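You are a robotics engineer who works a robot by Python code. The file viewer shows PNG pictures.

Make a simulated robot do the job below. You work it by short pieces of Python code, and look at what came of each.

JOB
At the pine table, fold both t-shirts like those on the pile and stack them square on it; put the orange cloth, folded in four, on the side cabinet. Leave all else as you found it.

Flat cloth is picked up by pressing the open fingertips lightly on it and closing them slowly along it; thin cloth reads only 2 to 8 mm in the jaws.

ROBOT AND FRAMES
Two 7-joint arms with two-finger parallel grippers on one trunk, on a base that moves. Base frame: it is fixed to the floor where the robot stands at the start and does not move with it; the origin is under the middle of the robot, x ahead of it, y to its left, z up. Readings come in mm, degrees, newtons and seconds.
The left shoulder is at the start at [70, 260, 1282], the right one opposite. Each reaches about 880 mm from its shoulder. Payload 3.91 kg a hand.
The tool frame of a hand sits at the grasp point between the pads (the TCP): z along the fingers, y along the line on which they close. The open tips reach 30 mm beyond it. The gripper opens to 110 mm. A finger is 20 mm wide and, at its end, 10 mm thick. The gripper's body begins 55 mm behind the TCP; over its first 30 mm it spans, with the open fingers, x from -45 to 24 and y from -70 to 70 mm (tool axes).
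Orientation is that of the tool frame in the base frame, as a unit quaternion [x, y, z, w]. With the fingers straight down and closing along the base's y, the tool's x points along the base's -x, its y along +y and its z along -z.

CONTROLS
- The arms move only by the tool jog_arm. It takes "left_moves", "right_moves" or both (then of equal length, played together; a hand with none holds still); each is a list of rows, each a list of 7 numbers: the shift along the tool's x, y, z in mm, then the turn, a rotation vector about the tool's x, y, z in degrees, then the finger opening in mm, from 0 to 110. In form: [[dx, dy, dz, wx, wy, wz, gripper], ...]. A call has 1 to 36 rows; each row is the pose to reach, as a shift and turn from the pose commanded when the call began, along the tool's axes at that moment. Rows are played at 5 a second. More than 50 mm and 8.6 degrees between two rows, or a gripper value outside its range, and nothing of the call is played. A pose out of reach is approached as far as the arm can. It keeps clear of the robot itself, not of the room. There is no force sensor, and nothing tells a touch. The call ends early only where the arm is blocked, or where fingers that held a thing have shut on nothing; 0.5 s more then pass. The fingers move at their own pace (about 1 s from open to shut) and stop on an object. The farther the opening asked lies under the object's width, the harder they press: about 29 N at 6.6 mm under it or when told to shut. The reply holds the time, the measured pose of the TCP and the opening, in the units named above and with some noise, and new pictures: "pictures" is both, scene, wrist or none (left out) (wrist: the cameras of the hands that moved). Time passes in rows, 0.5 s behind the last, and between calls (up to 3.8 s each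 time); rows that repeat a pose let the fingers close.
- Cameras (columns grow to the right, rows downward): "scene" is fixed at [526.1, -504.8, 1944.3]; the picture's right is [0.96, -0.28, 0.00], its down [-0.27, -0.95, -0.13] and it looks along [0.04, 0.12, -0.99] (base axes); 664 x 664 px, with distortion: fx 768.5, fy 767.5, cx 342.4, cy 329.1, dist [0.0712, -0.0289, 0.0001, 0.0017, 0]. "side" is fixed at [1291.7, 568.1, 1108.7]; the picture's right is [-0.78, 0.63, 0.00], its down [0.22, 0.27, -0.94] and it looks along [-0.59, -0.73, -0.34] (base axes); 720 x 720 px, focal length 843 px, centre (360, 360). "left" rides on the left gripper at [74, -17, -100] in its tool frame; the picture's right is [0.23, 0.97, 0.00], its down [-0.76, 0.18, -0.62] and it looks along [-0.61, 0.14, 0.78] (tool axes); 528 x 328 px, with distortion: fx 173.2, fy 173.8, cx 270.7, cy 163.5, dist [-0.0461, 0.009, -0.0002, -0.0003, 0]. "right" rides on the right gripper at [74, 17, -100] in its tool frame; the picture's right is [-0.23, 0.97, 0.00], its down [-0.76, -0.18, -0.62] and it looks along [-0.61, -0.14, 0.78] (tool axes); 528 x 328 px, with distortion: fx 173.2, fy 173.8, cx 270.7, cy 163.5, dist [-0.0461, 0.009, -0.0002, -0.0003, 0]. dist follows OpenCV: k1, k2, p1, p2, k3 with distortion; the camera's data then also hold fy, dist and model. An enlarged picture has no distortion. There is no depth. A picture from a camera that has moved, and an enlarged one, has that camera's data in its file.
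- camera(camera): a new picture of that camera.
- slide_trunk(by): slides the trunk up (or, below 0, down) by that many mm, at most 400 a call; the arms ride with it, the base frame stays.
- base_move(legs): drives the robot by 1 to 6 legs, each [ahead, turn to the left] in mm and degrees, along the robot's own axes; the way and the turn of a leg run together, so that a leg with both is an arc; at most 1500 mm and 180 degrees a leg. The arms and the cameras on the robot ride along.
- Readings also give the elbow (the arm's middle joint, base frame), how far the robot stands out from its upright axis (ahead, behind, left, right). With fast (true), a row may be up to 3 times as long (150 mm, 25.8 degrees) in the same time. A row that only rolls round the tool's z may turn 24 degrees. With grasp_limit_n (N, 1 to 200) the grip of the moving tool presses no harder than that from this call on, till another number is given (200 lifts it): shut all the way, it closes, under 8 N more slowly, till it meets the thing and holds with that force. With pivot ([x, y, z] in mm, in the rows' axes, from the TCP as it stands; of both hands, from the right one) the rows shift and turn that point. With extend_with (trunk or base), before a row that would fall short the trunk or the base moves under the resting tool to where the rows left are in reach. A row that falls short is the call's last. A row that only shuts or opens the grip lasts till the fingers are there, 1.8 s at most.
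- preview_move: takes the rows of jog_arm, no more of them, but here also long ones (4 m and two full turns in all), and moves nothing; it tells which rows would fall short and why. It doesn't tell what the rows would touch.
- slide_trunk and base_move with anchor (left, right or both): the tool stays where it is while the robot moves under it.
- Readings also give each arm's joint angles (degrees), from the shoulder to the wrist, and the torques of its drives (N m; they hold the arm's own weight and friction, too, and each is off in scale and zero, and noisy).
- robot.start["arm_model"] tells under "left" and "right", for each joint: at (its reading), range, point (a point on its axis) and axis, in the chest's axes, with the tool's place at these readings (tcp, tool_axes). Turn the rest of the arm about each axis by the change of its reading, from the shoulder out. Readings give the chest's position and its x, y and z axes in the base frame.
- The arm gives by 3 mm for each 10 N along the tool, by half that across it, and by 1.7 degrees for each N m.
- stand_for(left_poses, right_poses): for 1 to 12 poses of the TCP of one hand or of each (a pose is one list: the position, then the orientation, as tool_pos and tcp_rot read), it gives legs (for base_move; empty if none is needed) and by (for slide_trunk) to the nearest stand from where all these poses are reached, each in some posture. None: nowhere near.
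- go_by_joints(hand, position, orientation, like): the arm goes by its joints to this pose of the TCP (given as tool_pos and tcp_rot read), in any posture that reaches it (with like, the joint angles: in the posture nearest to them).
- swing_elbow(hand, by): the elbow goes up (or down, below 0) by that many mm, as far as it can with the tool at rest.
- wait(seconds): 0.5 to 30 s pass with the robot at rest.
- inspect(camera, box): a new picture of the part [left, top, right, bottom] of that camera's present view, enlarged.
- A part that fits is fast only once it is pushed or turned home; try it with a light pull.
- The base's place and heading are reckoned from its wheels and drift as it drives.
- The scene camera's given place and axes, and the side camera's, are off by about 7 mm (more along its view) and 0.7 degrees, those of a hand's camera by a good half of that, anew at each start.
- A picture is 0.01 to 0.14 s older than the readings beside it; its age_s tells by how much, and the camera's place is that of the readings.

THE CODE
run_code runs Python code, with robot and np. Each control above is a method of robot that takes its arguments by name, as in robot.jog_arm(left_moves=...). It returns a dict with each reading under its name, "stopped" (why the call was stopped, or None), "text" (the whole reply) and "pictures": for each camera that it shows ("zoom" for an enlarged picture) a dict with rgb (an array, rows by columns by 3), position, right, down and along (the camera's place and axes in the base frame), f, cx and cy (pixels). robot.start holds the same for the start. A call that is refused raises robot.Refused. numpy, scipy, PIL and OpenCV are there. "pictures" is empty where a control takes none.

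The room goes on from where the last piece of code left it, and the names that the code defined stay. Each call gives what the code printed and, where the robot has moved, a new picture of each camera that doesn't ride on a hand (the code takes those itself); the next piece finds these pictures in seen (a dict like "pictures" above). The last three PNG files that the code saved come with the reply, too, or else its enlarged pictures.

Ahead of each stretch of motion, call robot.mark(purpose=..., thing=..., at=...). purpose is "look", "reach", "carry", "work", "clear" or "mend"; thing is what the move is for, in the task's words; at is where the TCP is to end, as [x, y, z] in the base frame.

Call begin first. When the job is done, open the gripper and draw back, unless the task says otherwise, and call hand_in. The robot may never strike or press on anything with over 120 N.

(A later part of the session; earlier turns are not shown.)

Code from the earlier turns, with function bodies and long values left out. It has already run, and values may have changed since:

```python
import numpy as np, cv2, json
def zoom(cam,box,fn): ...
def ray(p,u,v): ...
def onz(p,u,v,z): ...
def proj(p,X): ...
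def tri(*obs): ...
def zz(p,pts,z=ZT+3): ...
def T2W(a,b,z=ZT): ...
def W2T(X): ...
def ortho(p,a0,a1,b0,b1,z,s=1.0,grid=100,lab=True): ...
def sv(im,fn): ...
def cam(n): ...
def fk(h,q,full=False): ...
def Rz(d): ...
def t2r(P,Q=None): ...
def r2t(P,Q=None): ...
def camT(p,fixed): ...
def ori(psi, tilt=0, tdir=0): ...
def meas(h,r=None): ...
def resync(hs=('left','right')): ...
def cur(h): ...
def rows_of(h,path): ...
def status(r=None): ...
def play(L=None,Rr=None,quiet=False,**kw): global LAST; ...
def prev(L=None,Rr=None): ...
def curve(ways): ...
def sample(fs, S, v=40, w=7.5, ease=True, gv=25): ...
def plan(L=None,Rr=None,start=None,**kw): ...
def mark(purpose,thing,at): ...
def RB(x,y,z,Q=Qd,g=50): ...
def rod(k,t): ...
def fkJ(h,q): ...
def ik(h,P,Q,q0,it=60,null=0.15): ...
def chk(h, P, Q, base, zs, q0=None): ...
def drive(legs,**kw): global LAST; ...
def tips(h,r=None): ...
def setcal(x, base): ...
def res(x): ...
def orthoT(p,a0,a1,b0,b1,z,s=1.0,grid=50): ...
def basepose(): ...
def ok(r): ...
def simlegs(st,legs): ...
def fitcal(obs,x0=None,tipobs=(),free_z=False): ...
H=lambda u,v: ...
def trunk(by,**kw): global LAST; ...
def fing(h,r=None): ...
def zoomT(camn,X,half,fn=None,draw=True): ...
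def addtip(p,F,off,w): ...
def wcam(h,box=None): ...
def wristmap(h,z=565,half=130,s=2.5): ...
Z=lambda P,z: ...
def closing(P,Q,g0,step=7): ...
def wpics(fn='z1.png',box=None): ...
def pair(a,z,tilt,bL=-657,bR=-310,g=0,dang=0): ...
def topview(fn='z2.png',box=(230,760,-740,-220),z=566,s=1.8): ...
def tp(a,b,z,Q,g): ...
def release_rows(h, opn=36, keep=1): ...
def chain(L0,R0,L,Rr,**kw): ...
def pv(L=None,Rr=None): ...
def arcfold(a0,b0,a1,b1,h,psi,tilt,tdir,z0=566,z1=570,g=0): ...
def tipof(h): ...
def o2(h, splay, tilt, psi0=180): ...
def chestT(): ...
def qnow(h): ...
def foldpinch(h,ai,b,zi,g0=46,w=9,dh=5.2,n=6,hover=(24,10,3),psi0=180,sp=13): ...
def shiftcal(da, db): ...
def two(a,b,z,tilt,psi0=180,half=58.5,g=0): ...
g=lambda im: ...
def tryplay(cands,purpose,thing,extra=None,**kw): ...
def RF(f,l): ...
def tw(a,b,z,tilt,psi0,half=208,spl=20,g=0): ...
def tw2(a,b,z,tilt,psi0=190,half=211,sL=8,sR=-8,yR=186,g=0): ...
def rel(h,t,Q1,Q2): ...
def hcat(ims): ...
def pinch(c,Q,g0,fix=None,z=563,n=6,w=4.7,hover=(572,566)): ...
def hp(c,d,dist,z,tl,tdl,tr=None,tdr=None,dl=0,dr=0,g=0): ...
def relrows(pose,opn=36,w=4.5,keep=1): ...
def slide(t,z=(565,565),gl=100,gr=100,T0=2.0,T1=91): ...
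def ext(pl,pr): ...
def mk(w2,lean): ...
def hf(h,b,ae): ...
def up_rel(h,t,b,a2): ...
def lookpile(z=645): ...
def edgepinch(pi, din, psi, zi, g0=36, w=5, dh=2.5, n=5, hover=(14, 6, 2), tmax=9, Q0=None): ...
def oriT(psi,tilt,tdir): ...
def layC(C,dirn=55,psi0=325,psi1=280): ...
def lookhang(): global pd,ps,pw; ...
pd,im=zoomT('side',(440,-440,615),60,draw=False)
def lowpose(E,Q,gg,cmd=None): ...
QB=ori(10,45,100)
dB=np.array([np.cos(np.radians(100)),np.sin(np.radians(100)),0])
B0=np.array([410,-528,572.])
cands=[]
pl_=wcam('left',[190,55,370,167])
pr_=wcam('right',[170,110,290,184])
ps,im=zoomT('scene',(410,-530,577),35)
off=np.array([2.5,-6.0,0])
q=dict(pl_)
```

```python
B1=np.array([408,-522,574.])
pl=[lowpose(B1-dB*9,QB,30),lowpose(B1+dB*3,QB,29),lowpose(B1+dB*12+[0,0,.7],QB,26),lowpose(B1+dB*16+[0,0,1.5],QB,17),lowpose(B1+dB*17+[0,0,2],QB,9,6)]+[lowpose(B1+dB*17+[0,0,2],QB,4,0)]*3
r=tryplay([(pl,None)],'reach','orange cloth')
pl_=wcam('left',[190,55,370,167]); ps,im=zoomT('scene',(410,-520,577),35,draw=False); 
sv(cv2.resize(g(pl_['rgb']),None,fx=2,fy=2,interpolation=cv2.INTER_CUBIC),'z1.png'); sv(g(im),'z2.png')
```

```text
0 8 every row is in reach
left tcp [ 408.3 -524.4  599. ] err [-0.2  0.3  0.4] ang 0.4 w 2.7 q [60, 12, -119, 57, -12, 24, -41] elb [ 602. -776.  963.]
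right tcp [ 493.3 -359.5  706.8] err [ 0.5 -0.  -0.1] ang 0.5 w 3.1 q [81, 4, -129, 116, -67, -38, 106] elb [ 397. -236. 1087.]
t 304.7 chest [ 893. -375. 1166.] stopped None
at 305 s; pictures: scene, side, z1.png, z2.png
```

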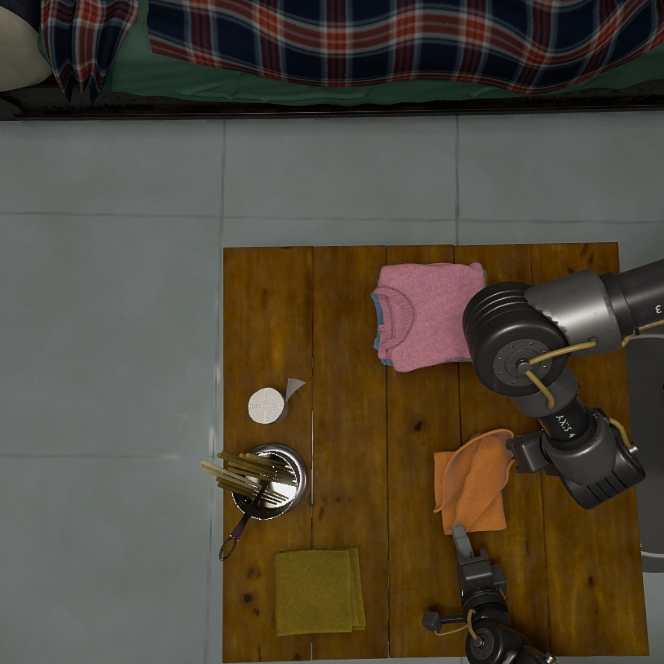

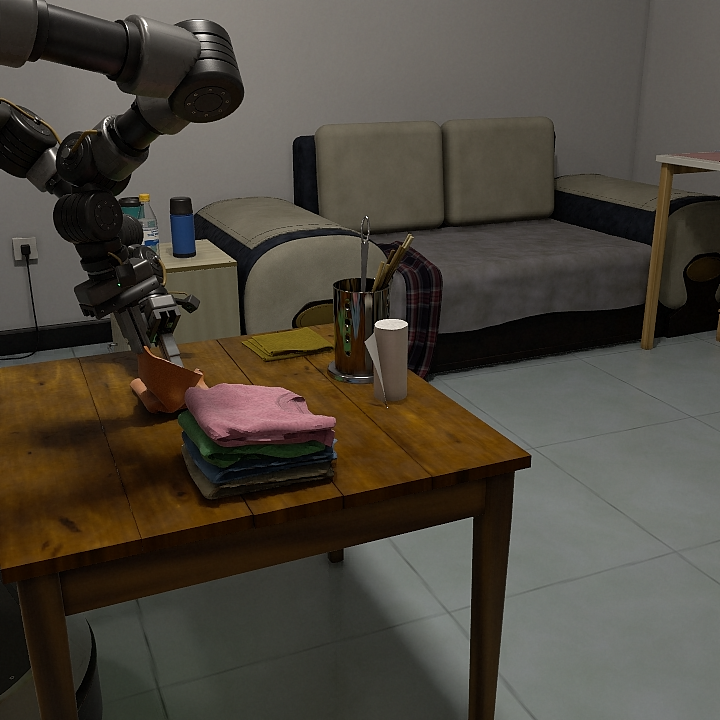

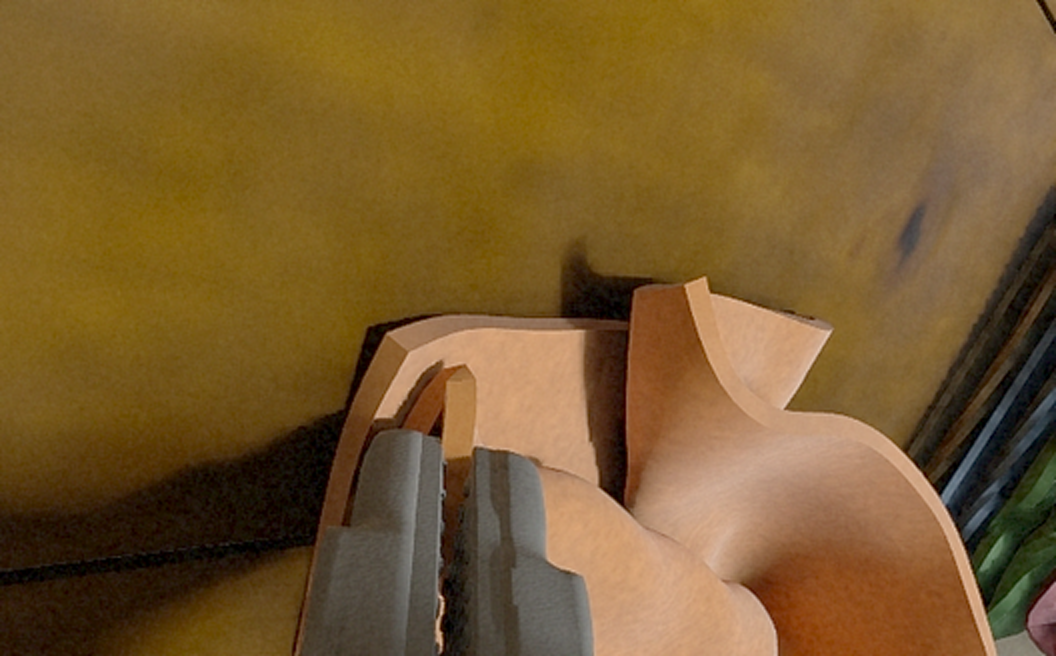

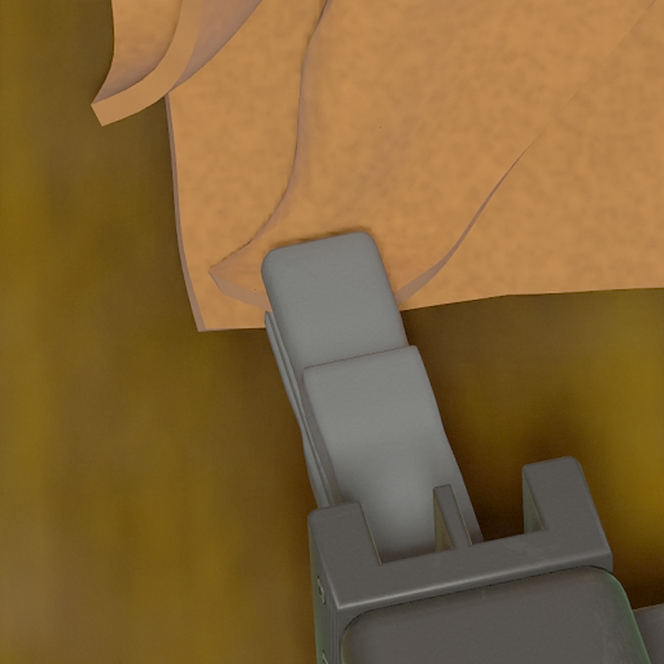

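```python
HD=195.; fw=np.array([np.cos(np.radians(HD)),np.sin(np.radians(HD))]); lf=np.array([-fw[1],fw[0]])
CC=np.array([382,-473.])
offL=np.array([2.5,-6.]); offR=np.array([0.,0.])
def oc(f,z,tilt,half=103,sL=28,sR=15,l=0,g=0,yL=0,yR=0):
    c=CC-fw*f+lf*l
    return tp(*(c+lf*half-offL),z,o2('left',sL,tilt,HD+yL),g),tp(*(c-lf*half-offR),z,o2('right',sR,tilt,HD+yR),g)
tl=tipof('left'); print(tl,tipof('right'))
fin=oc(0,818,22,100)
W2=[oc(18,783,22),oc(80,728,18),oc(126,668,10),oc(108,632,0),oc(58,612,-6),oc(12,580,-10)]
cands=[]
for m in ((ori(45,36,112),ori(290,17,190)),(ori(40,30,120),ori(290,17,190)),(ori(55,38,110),ori(290,17,190))):
    cands.append(plan([tp(tl[0]+2,tl[1]-6,615,ori(18,43,102),0),tp(412,-535,705,m[0],0),fin[0]],[tp(470,-362,692,ori(291,16,185),0),tp(425,-372,745,m[1],0),fin[1]],v=30,w=7))
r=tryplay(cands,'work','orange cloth',extra=lambda a,b:chain(a,b,[w[0] for w in W2],[w[1] for w in W2],v=24))
pd,im=zoomT('side',(382,-473,700),130,draw=False); sv(g(im),'z3.png'); topview(box=(230,560,-650,-320),z=700,s=2.6); wpics()
```

```text
[ 404.80240537 -503.86553972  577.41421356] [ 485.06094636 -359.86064931  678.        ]
0 14 every row is in reach
left tcp [ 418.1 -574.6  842.3] err [-0.5  0.1 -0.2] ang 0.2 w 2.7 q [80, 31, -99, 114, -46, -26, 64] elb [ 614. -893. 1104.]
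right tcp [ 364.7 -367.   845.1] err [ 0.1 -0.9  0.3] ang 0.2 w 3.1 q [95, 31, -116, 119, -49, -27, 76] elb [ 386.  -65. 1180.]
t 308.0 chest [ 893. -376. 1167.] stopped None
at 309 s; pictures: scene, side, z3.png, z2.png, z1.png
```

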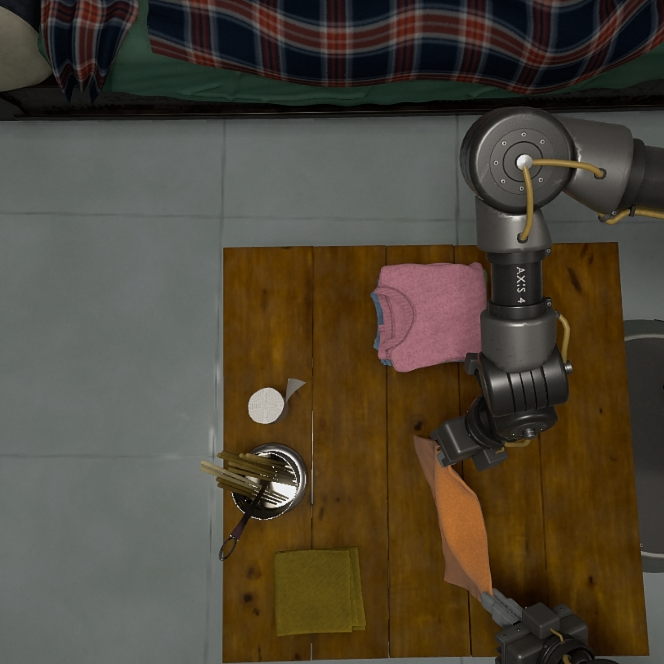

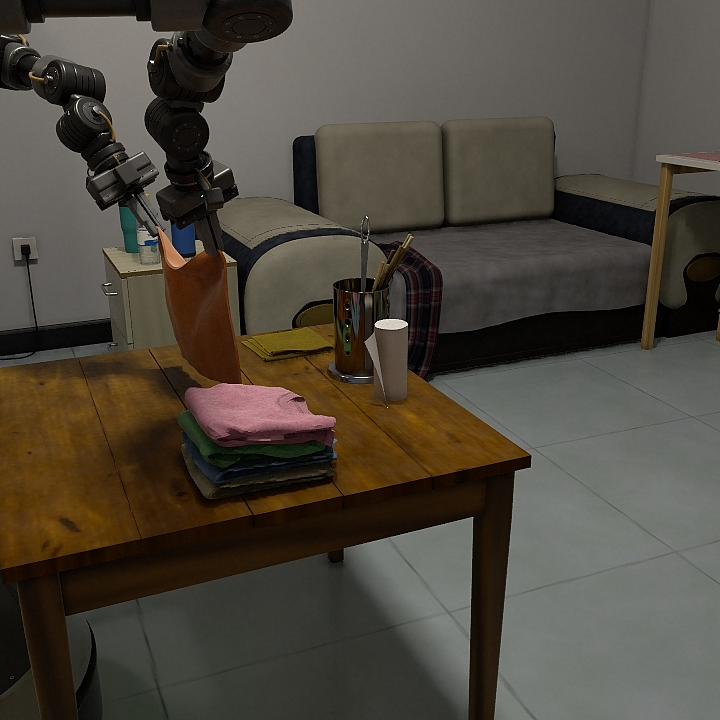

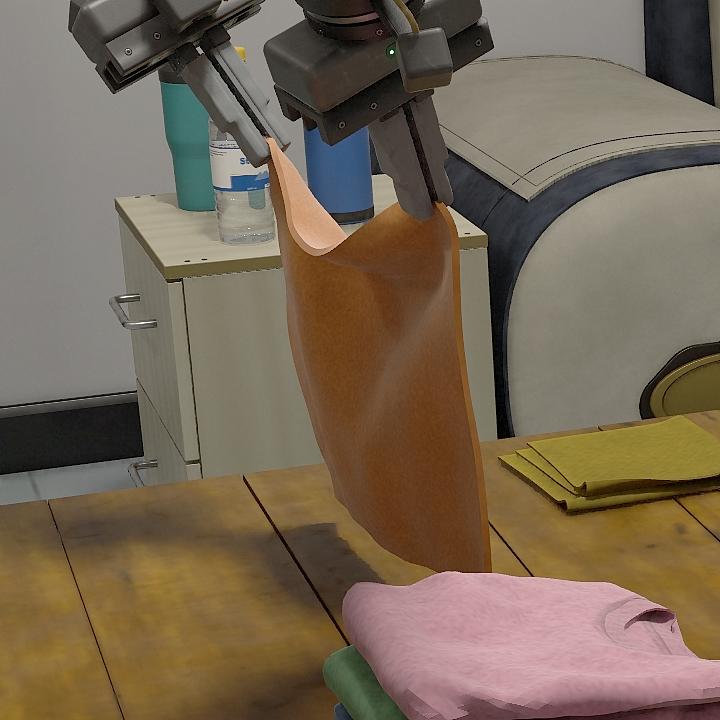

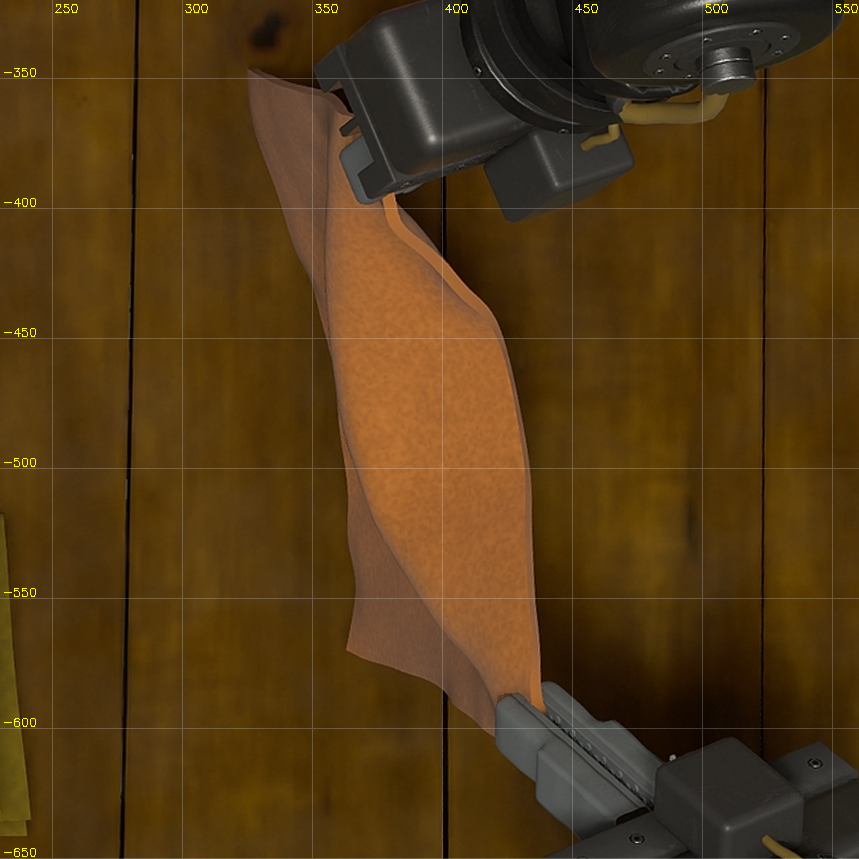

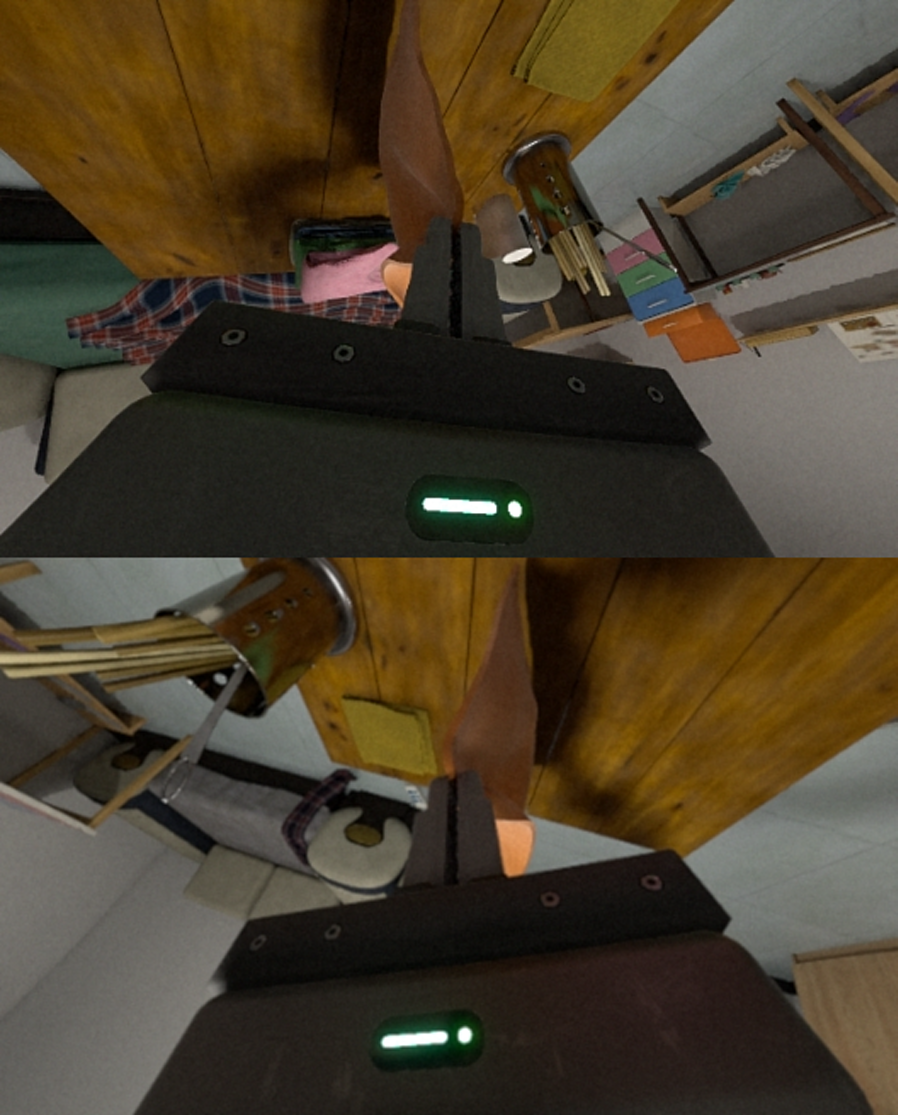

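```python
ps,im=zoomT('scene',(385,-473,700),95,draw=False); sv(cv2.resize(g(im),None,fx=1.5,fy=1.5,interpolation=cv2.INTER_CUBIC),'z2.png')
pd,im=zoomT('side',(382,-473,700),115,draw=False); sv(cv2.resize(g(im),None,fx=1.5,fy=1.5,interpolation=cv2.INTER_CUBIC),'z3.png')
pl_,pr_=wcam('left'),wcam('right'); wpics()
```

```text
at 310 s; pictures: z2.png, z3.png, z1.png
```

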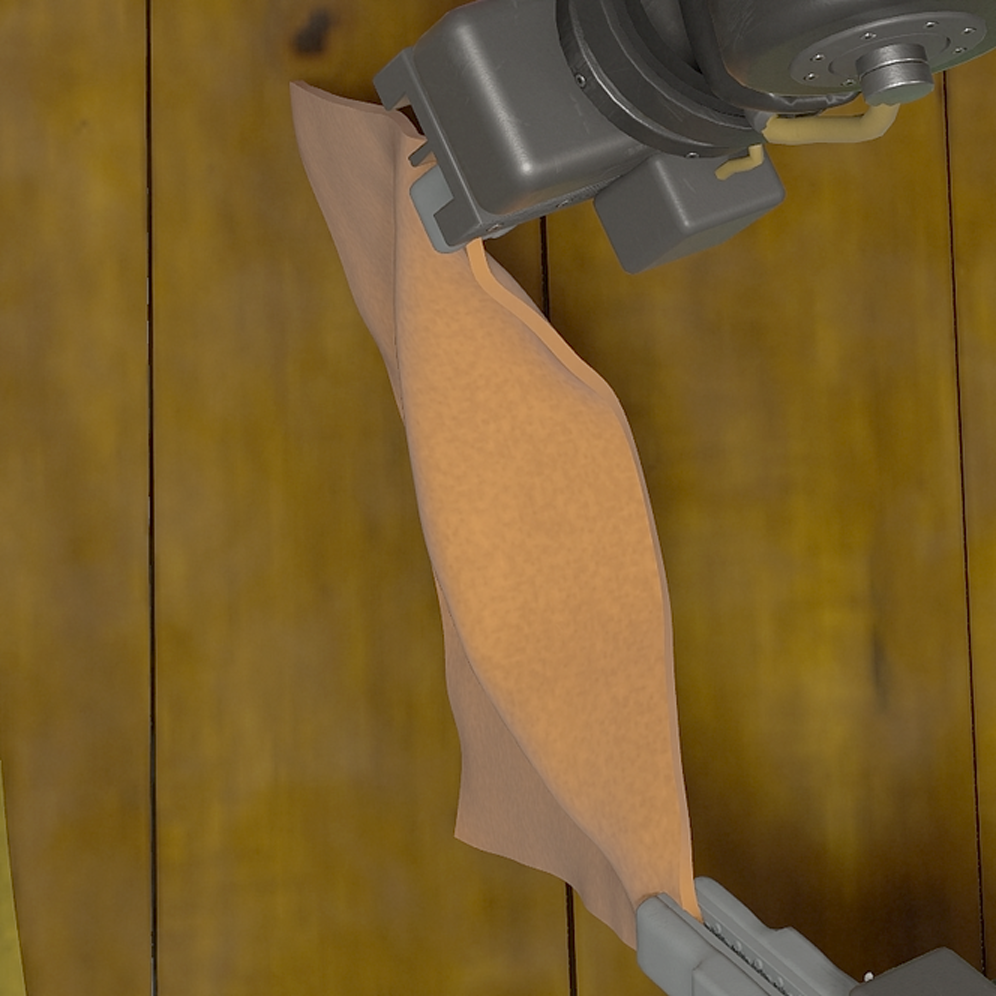

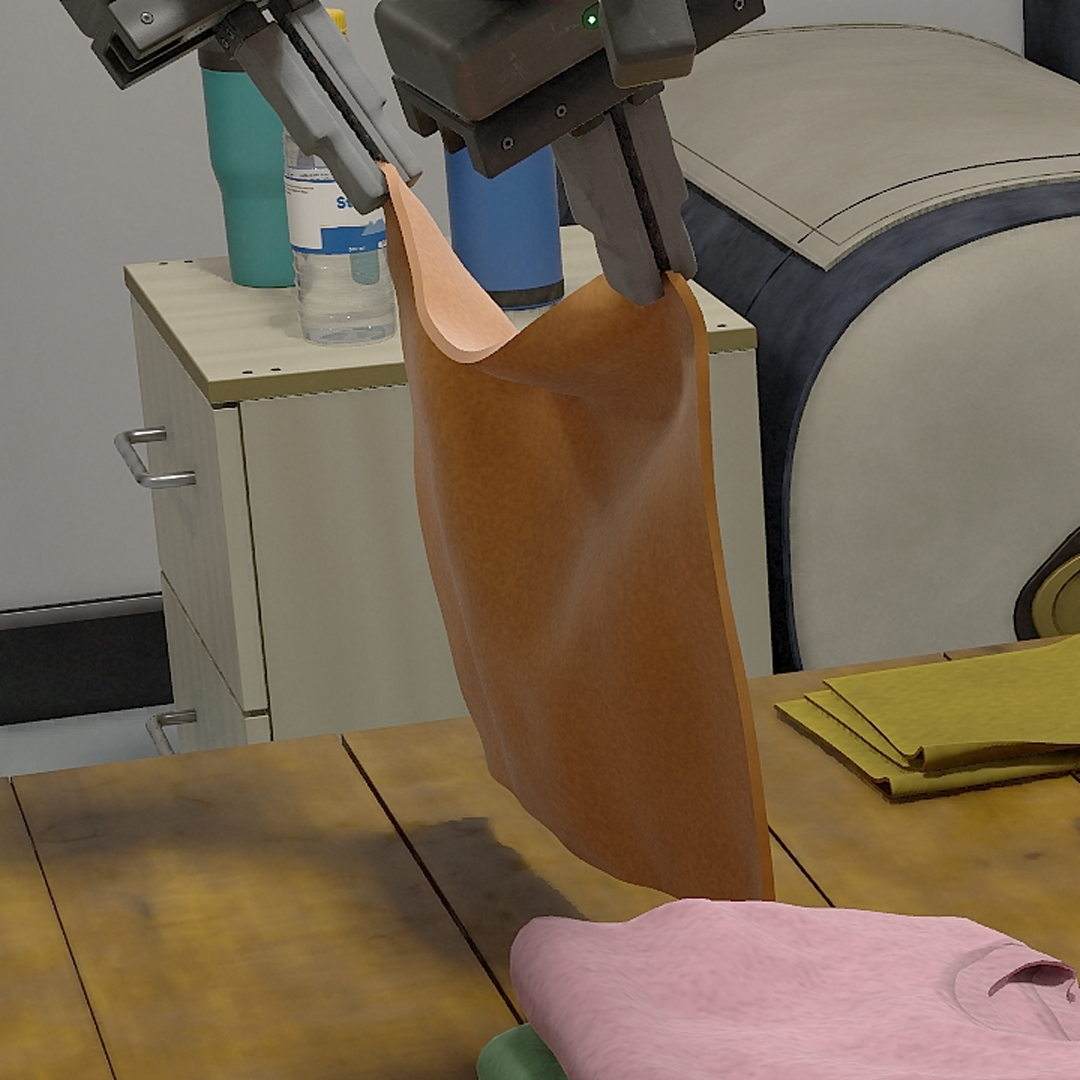

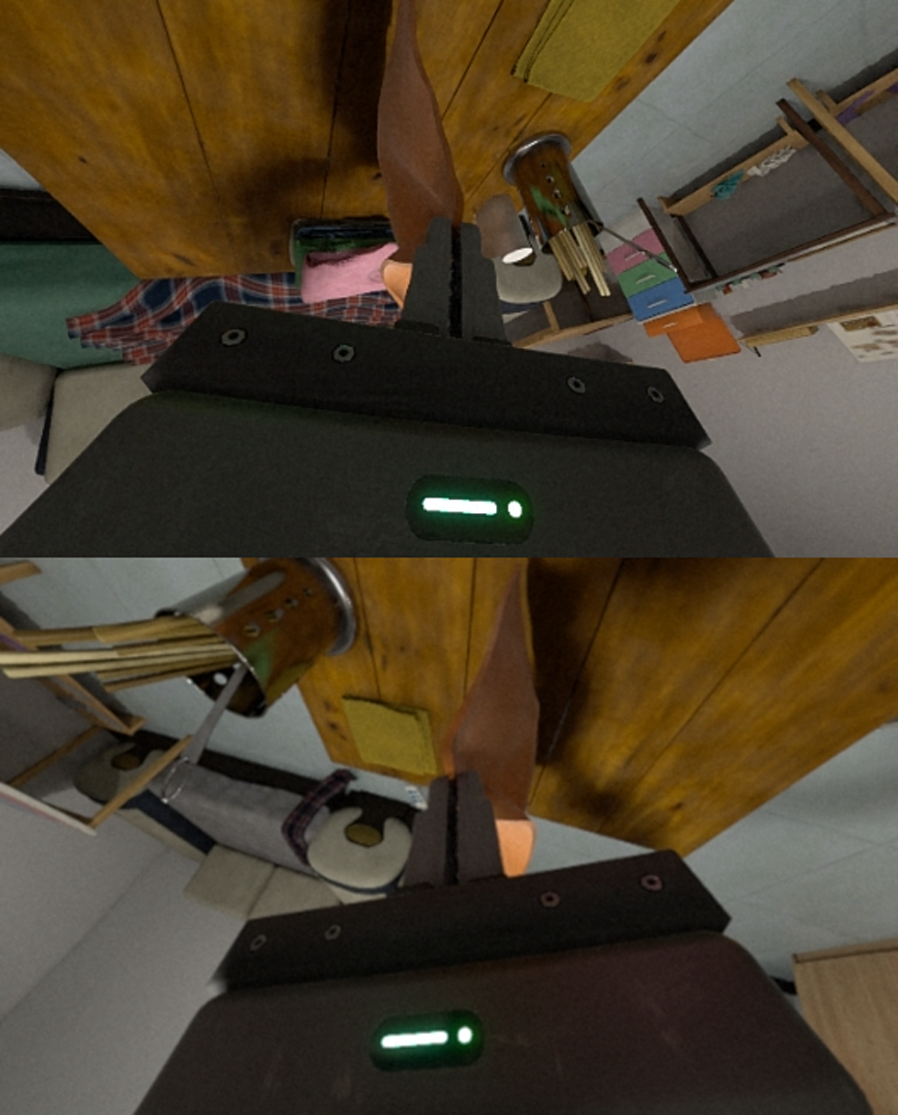

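```python
s=1.5
Cc=tri((ps,456/s,836/s),(pd,492/s,776/s)); print('C',Cc)
for z in (575,585,595): print('D',z,onz(ps,293/s,84/s,z).round(1),np.linalg.norm(onz(ps,293/s,84/s,z)-Cc[0]).round(1))
# top edge length
E=[tri((ps,688/s,905/s),(pd,388/s,168/s))[0],tri((ps,668/s,620/s),(pd,420/s,300/s)),tri((ps,610/s,398/s),(pd,478/s,357/s)),tri((ps,478/s,255/s),(pd,598/s,277/s))]
print(E); print(tipof('left')+[*offL,0],tipof('right'))
```

```text
C (array([ 384.3, -593.5,  570.5]), [0.3, 0.3])
D 575 [ 337.9 -348.5  575. ] 249.4
D 585 [ 337.  -348.4  585. ] 250.0
D 595 [ 336.1 -348.3  595. ] 251.1
[array([ 412.2, -564.7,  822.3]), (array([ 416.7, -495.4,  787.9]), [1.4, 1.4]), (array([ 406.9, -436.1,  779.3]), [1.2, 1.2]), (array([ 369.8, -394.9,  812.1]), [4.4, 4.4])]
[ 407.88190451 -569.59258263  818.        ] [ 356.11809549 -376.40741737  818.        ]
at 310 s; pictures: none, as the robot has not moved
```

```python
H=112.5
def oc2(f,z,t,sL,sR,half=H,l=0): return oc(f,z,t,half,sL,sR,l)
W2=[oc2(12,817,22,28,15,110),oc2(38,790,21,28,15),oc2(92,735,17,26,14),oc2(136,674,9,24,13),oc2(120,636,0,22,12),oc2(72,615,-7,20,11),oc2(36,598,-12,18,10)]
cands=[plan([w[0] for w in W2],[w[1] for w in W2],v=24)]
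fin=oc2(5,580,-14,16,9)
r=tryplay(cands,'work','orange cloth',extra=lambda a,b:(a+[fin[0]],b+[fin[1]]))
pd,im=zoomT('side',(430,-460,600),100,draw=False); sv(g(im),'z3.png'); topview(box=(280,600,-630,-310),z=567,s=2.8); sv(np.hstack([wristmap('left',567),wristmap('right',567)]),'z1.png')
```

```text
0 16 every row is in reach
left tcp [ 440.2 -576.4  625.9] err [0.2 0.4 0. ] ang 0.3 w 2.7 q [65, 11, -107, 63, -53, 8, 53] elb [ 580. -776.  999.]
right tcp [ 380.5 -352.1  627.1] err [ 0.2 -0.5  0.2] ang 0.3 w 3.1 q [72, 16, -122, 70, -48, 11, 59] elb [ 400. -160. 1038.]
t 313.3 chest [ 893. -375. 1167.] stopped None
at 313 s; pictures: scene, side, z3.png, z2.png, z1.png
```

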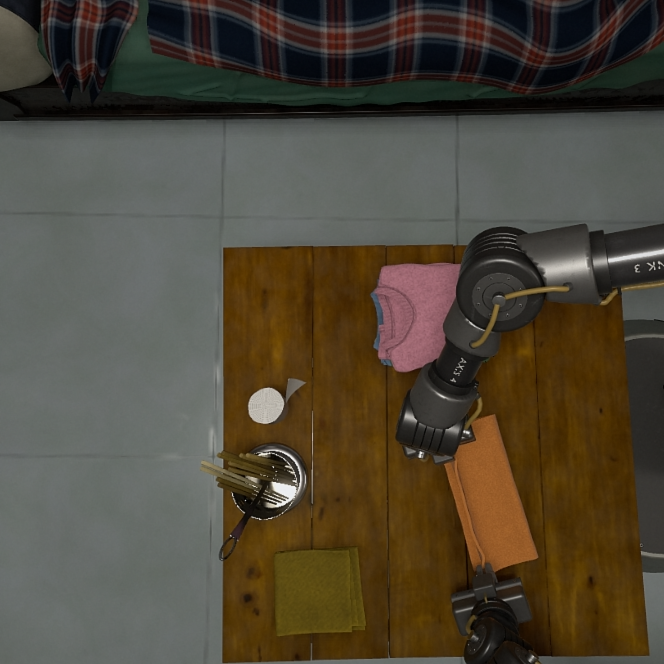

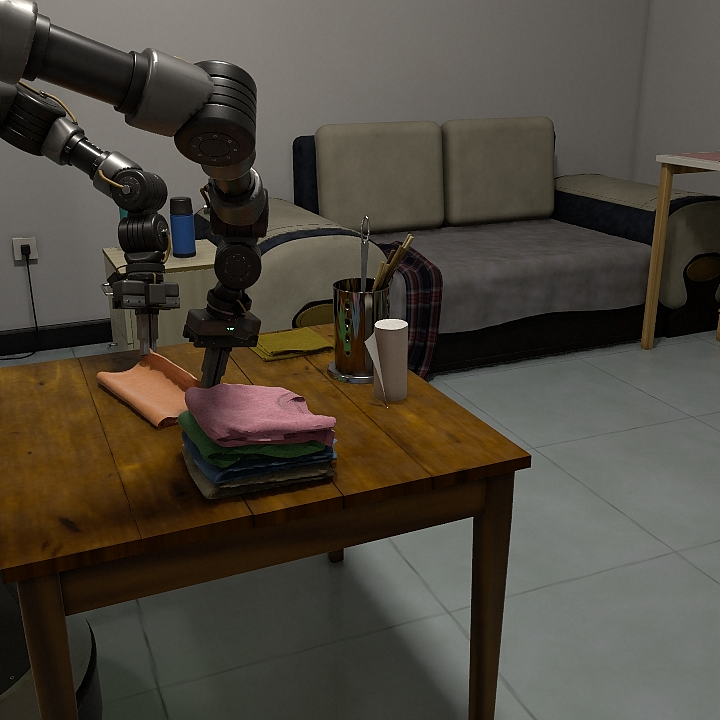

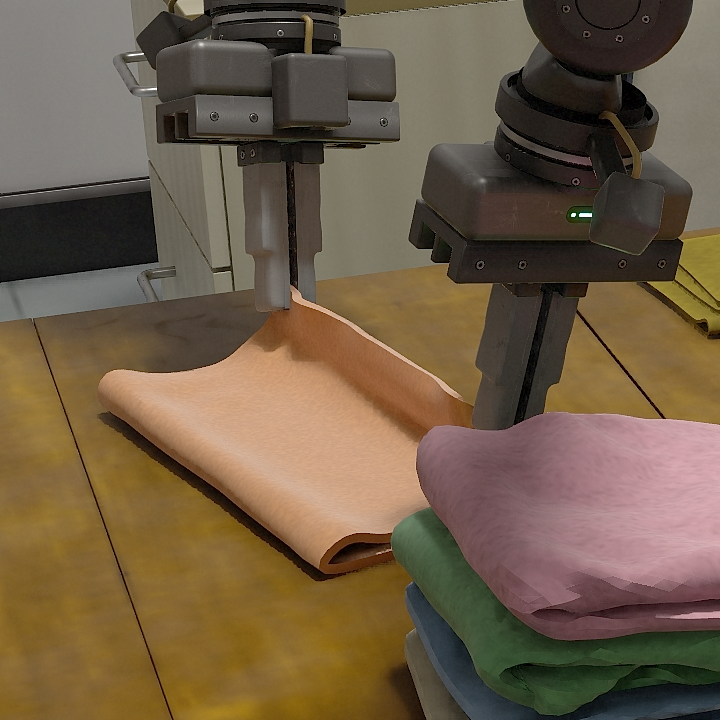

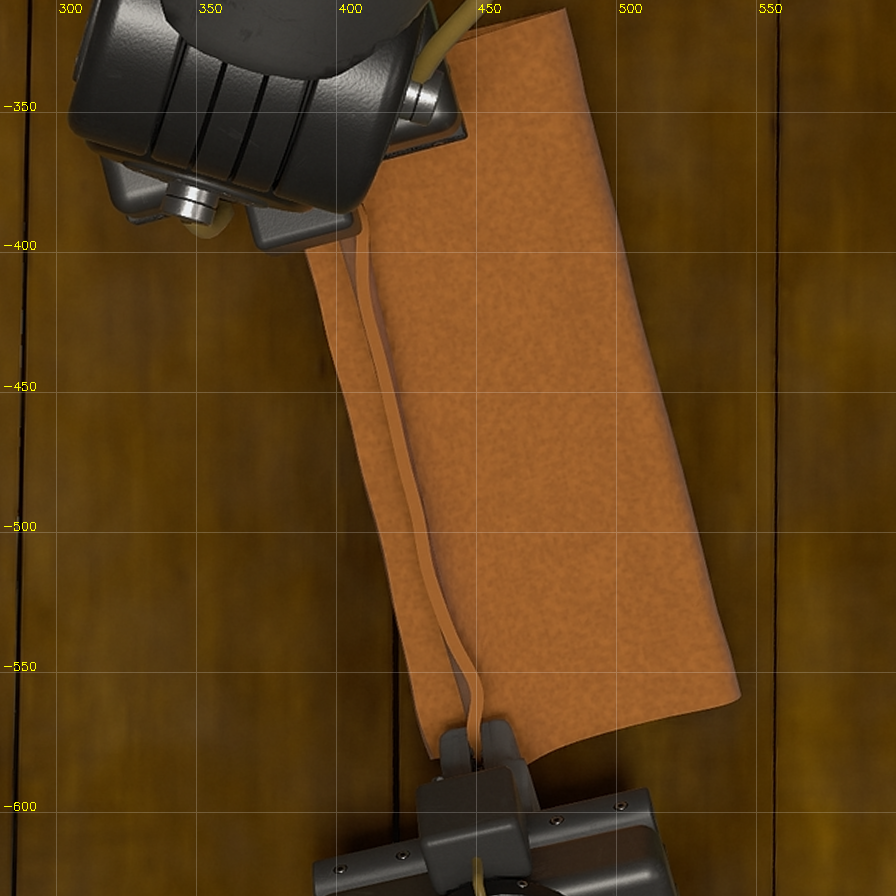

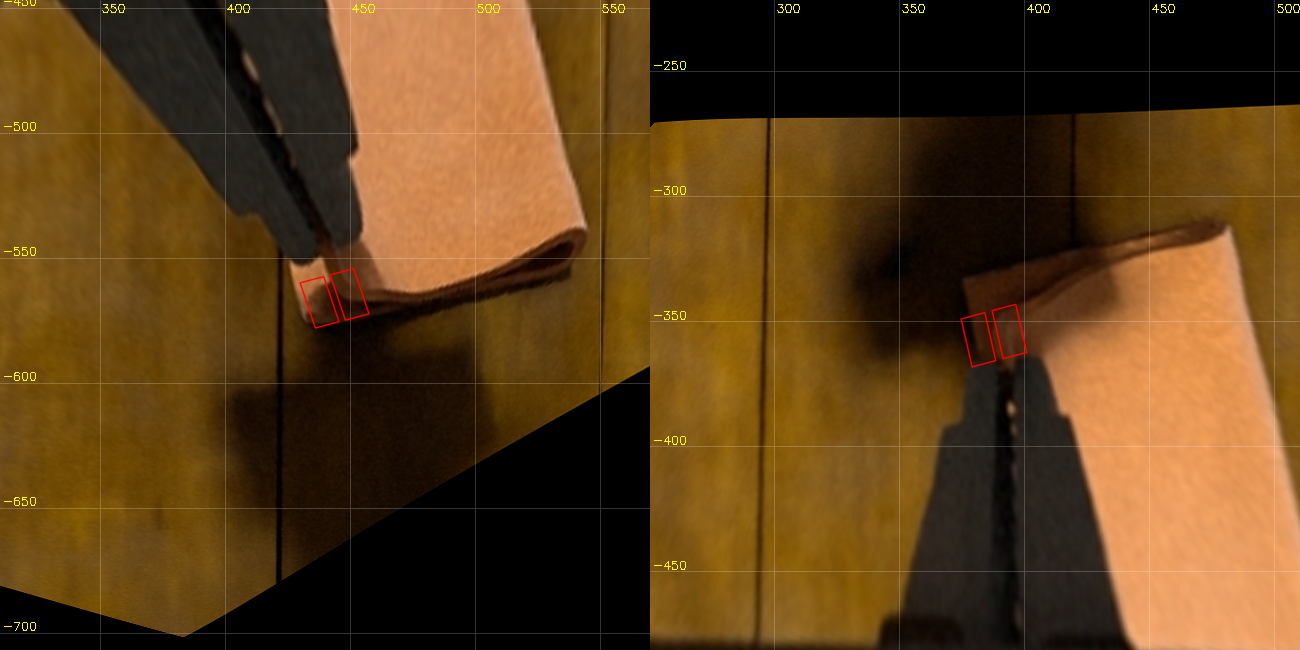

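```python
W2=[oc2(58,630,-7,20,11),oc2(92,658,0,22,12),oc2(130,664,4,23,13),oc2(126,634,-2,22,12),oc2(86,606,-9,19,11),oc2(54,587,-15,16,9)]
fin=oc2(36,575,-18,14,8)
r=tryplay([plan([w[0] for w in W2],[w[1] for w in W2],v=24)],'mend','orange cloth',extra=lambda a,b:(a+[fin[0]],b+[fin[1]]))
pd,im=zoomT('side',(450,-460,590),90,draw=False); sv(g(im),'z3.png'); topview(box=(300,620,-620,-300),z=567,s=2.8); sv(np.hstack([wristmap('left',567),wristmap('right',567)]),'z1.png')
```

```text
0 12 every row is in reach
left tcp [ 455.6 -571.6  614.7] err [-0.1  0.  -0.1] ang 0.3 w 2.7 q [64, 10, -108, 61, -54, 10, 54] elb [ 579. -766.  993.]
right tcp [ 396.9 -347.9  615.9] err [ 0.5 -0.1  0.3] ang 0.3 w 3.1 q [71, 15, -123, 69, -49, 12, 60] elb [ 404. -166. 1029.]
t 316.2 chest [ 893. -376. 1167.] stopped None
at 316 s; pictures: scene, side, z3.png, z2.png, z1.png
```

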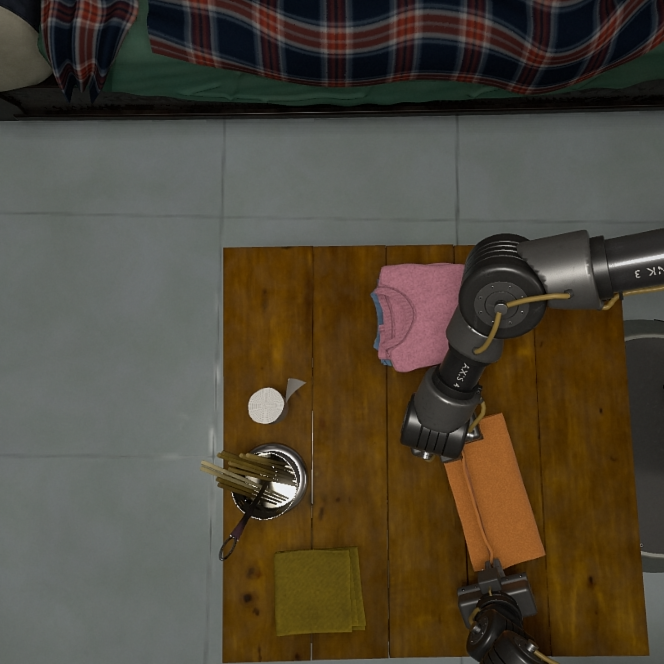

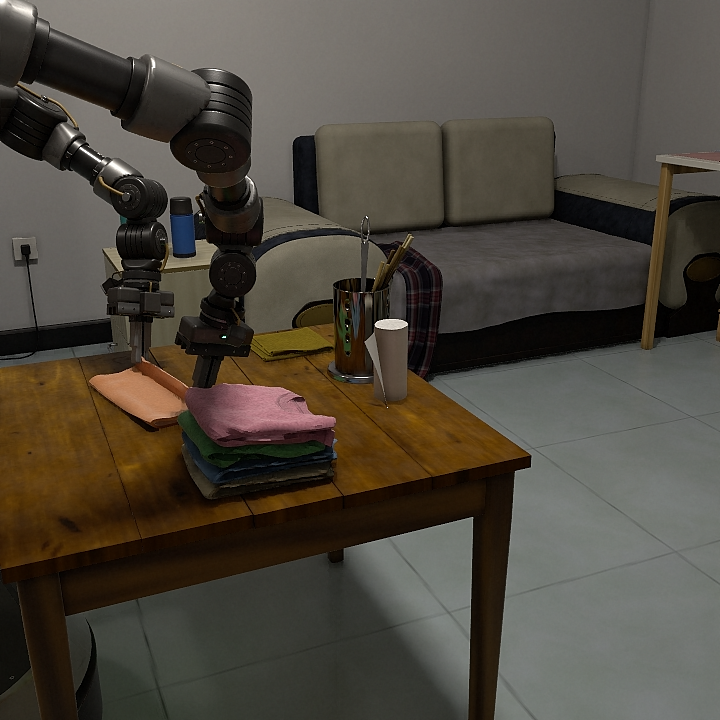

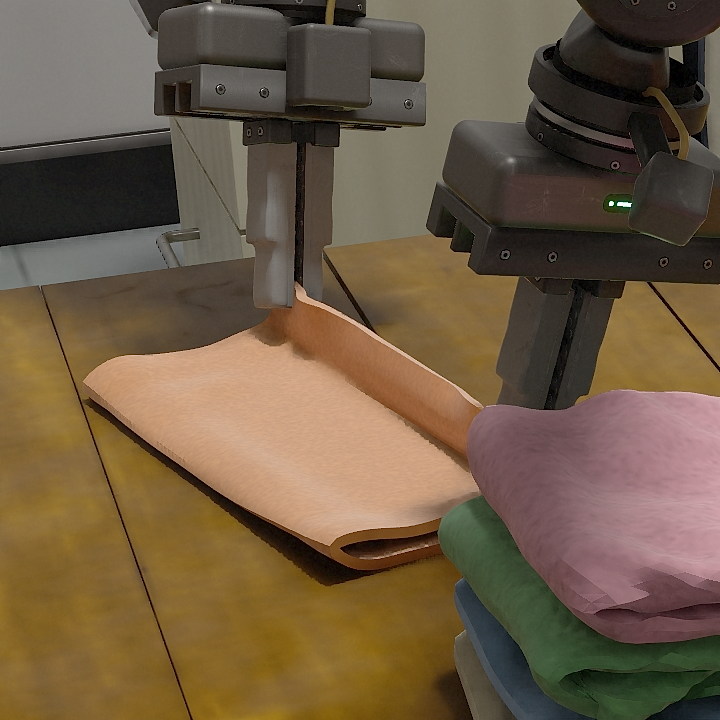

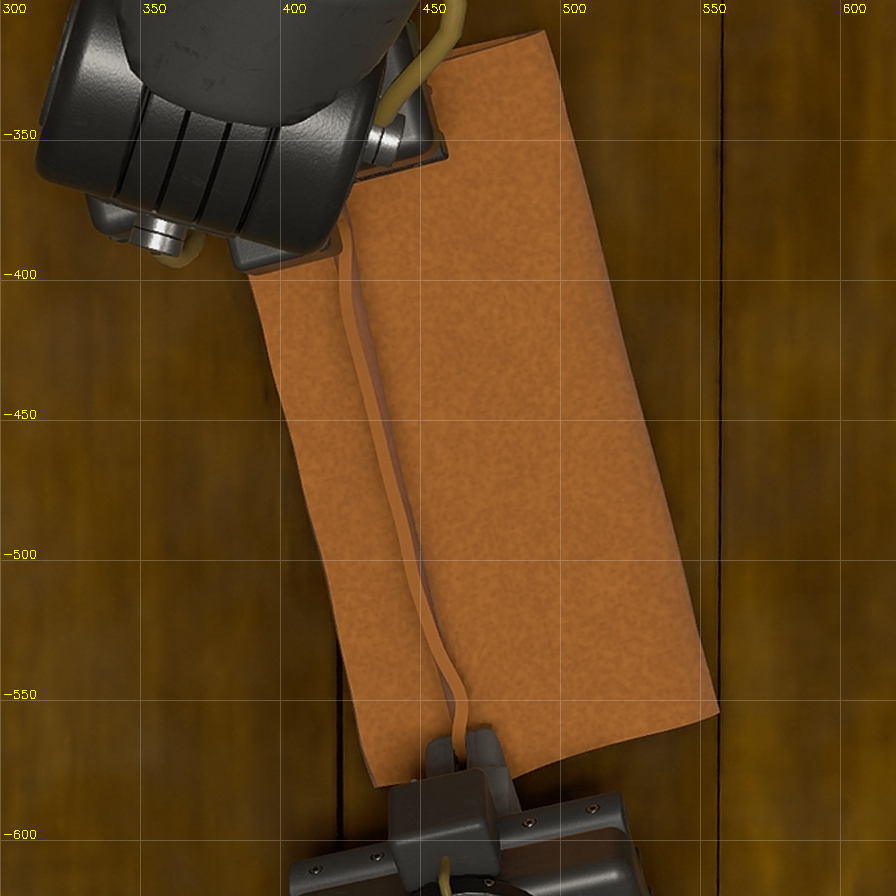

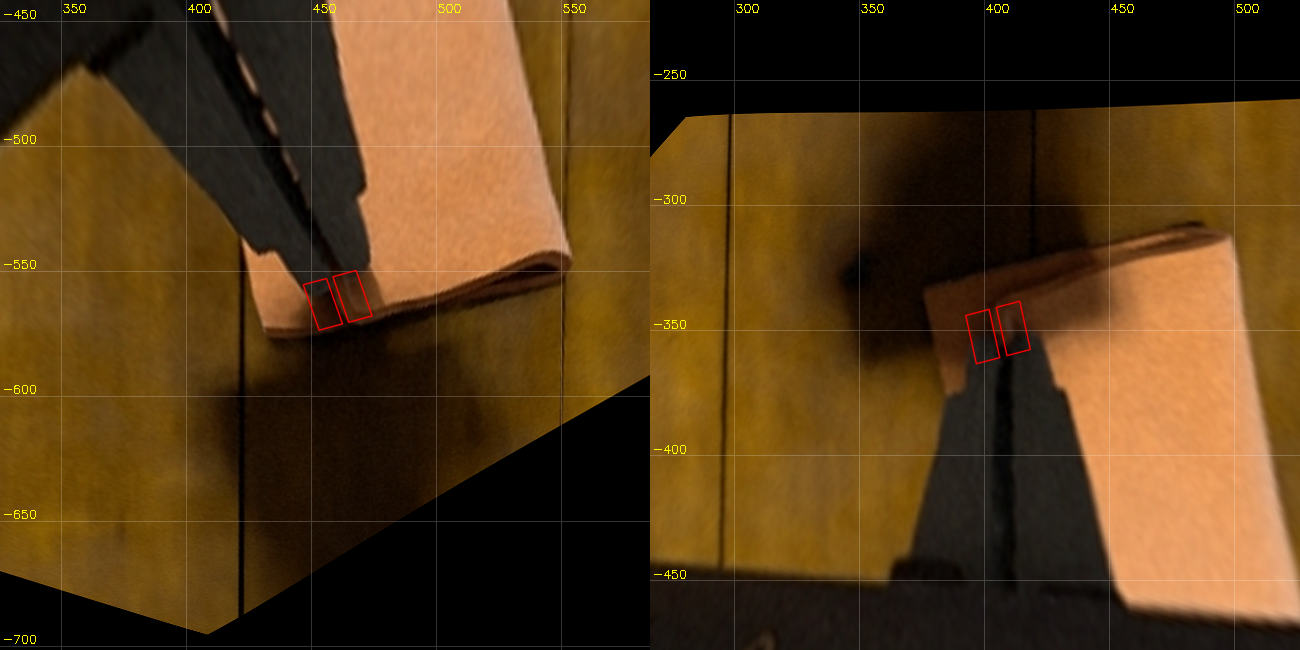

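```python
a1=oc2(44,580,-17,15,8); a2=oc2(38,576,-18,14,8)
l0=[a1[0],a2[0]]; r0=[a1[1],a2[1]]
def og(f,z,t,sL,sR,gg): return oc(f,z,t,H,sL,sR,0,gg)
for f,z,t,gg in ((32,580,-16,14),(26,586,-13,26)):
    x=og(f,z,t,14,8,gg); l0.append(x[0]); r0.append(x[1])
up=og(22,620,-6,12,6,34)
ctr=CC-fw*(27+61)
print(ctr)
cands=[]
for pm,pe in ((240,195),(245,195),(330,375)):
    cands.append(chain(l0,r0,[up[0],tp(490,-610,690,o2('left',14,4,HD),36),tp(545,-640,730,o2('left',16,10,HD),36)],
                   [up[1],tp(430,-400,640,ori(pm,2,HD),50),tp(*ctr,604,ori(pe),56)],v=lambda s:22 if s<1 else 34))
r=tryplay(cands,'reach','orange cloth',extra=lambda a,b:(a,b+[tp(*ctr,565,b[-1][1],56),tp(*ctr,565,b[-1][1],0),tp(*ctr,640,b[-1][1],0),tp(*ctr,720,b[-1][1],0)]))
pd,im=zoomT('side',(450,-460,590),90,draw=False); sv(g(im),'z3.png'); topview(box=(300,620,-620,-300),z=570,s=2.8); sv(np.hstack([wristmap('left',570,200,1.6),wristmap('right',570,160,2)]),'z1.png')
```

```text
[ 467.00147271 -450.22392403]
0 20 right hand would fall short: row 24 (row 24: joint 5, 7 at its end (1 is at the shoulder); short by 38.0 mm and 0.0 degrees; another posture of the arm reaches the last p
1 20 right hand would fall short: row 24 (row 24: joint 5, 7 at its end (1 is at the shoulder); short by 38.0 mm and 0.0 degrees; another posture of the arm reaches the last p
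2 20 every row is in reach
left tcp [ 552.1 -646.4  759. ] err [0.1 0.3 0.6] ang 0.3 w 35.9 q [75, 39, -107, 124, -54, -31, 73] elb [ 661. -930. 1077.]
right tcp [ 466.9 -449.8  634.1] err [-0.1  0.4  0.1] ang 0.5 w 54.2 q [74, -2, -126, 82, -53, -12, -5] elb [ 421. -272. 1044.]
t 320.7 chest [ 893. -375. 1167.] stopped None
at 321 s; pictures: scene, side, z3.png, z2.png, z1.png
```

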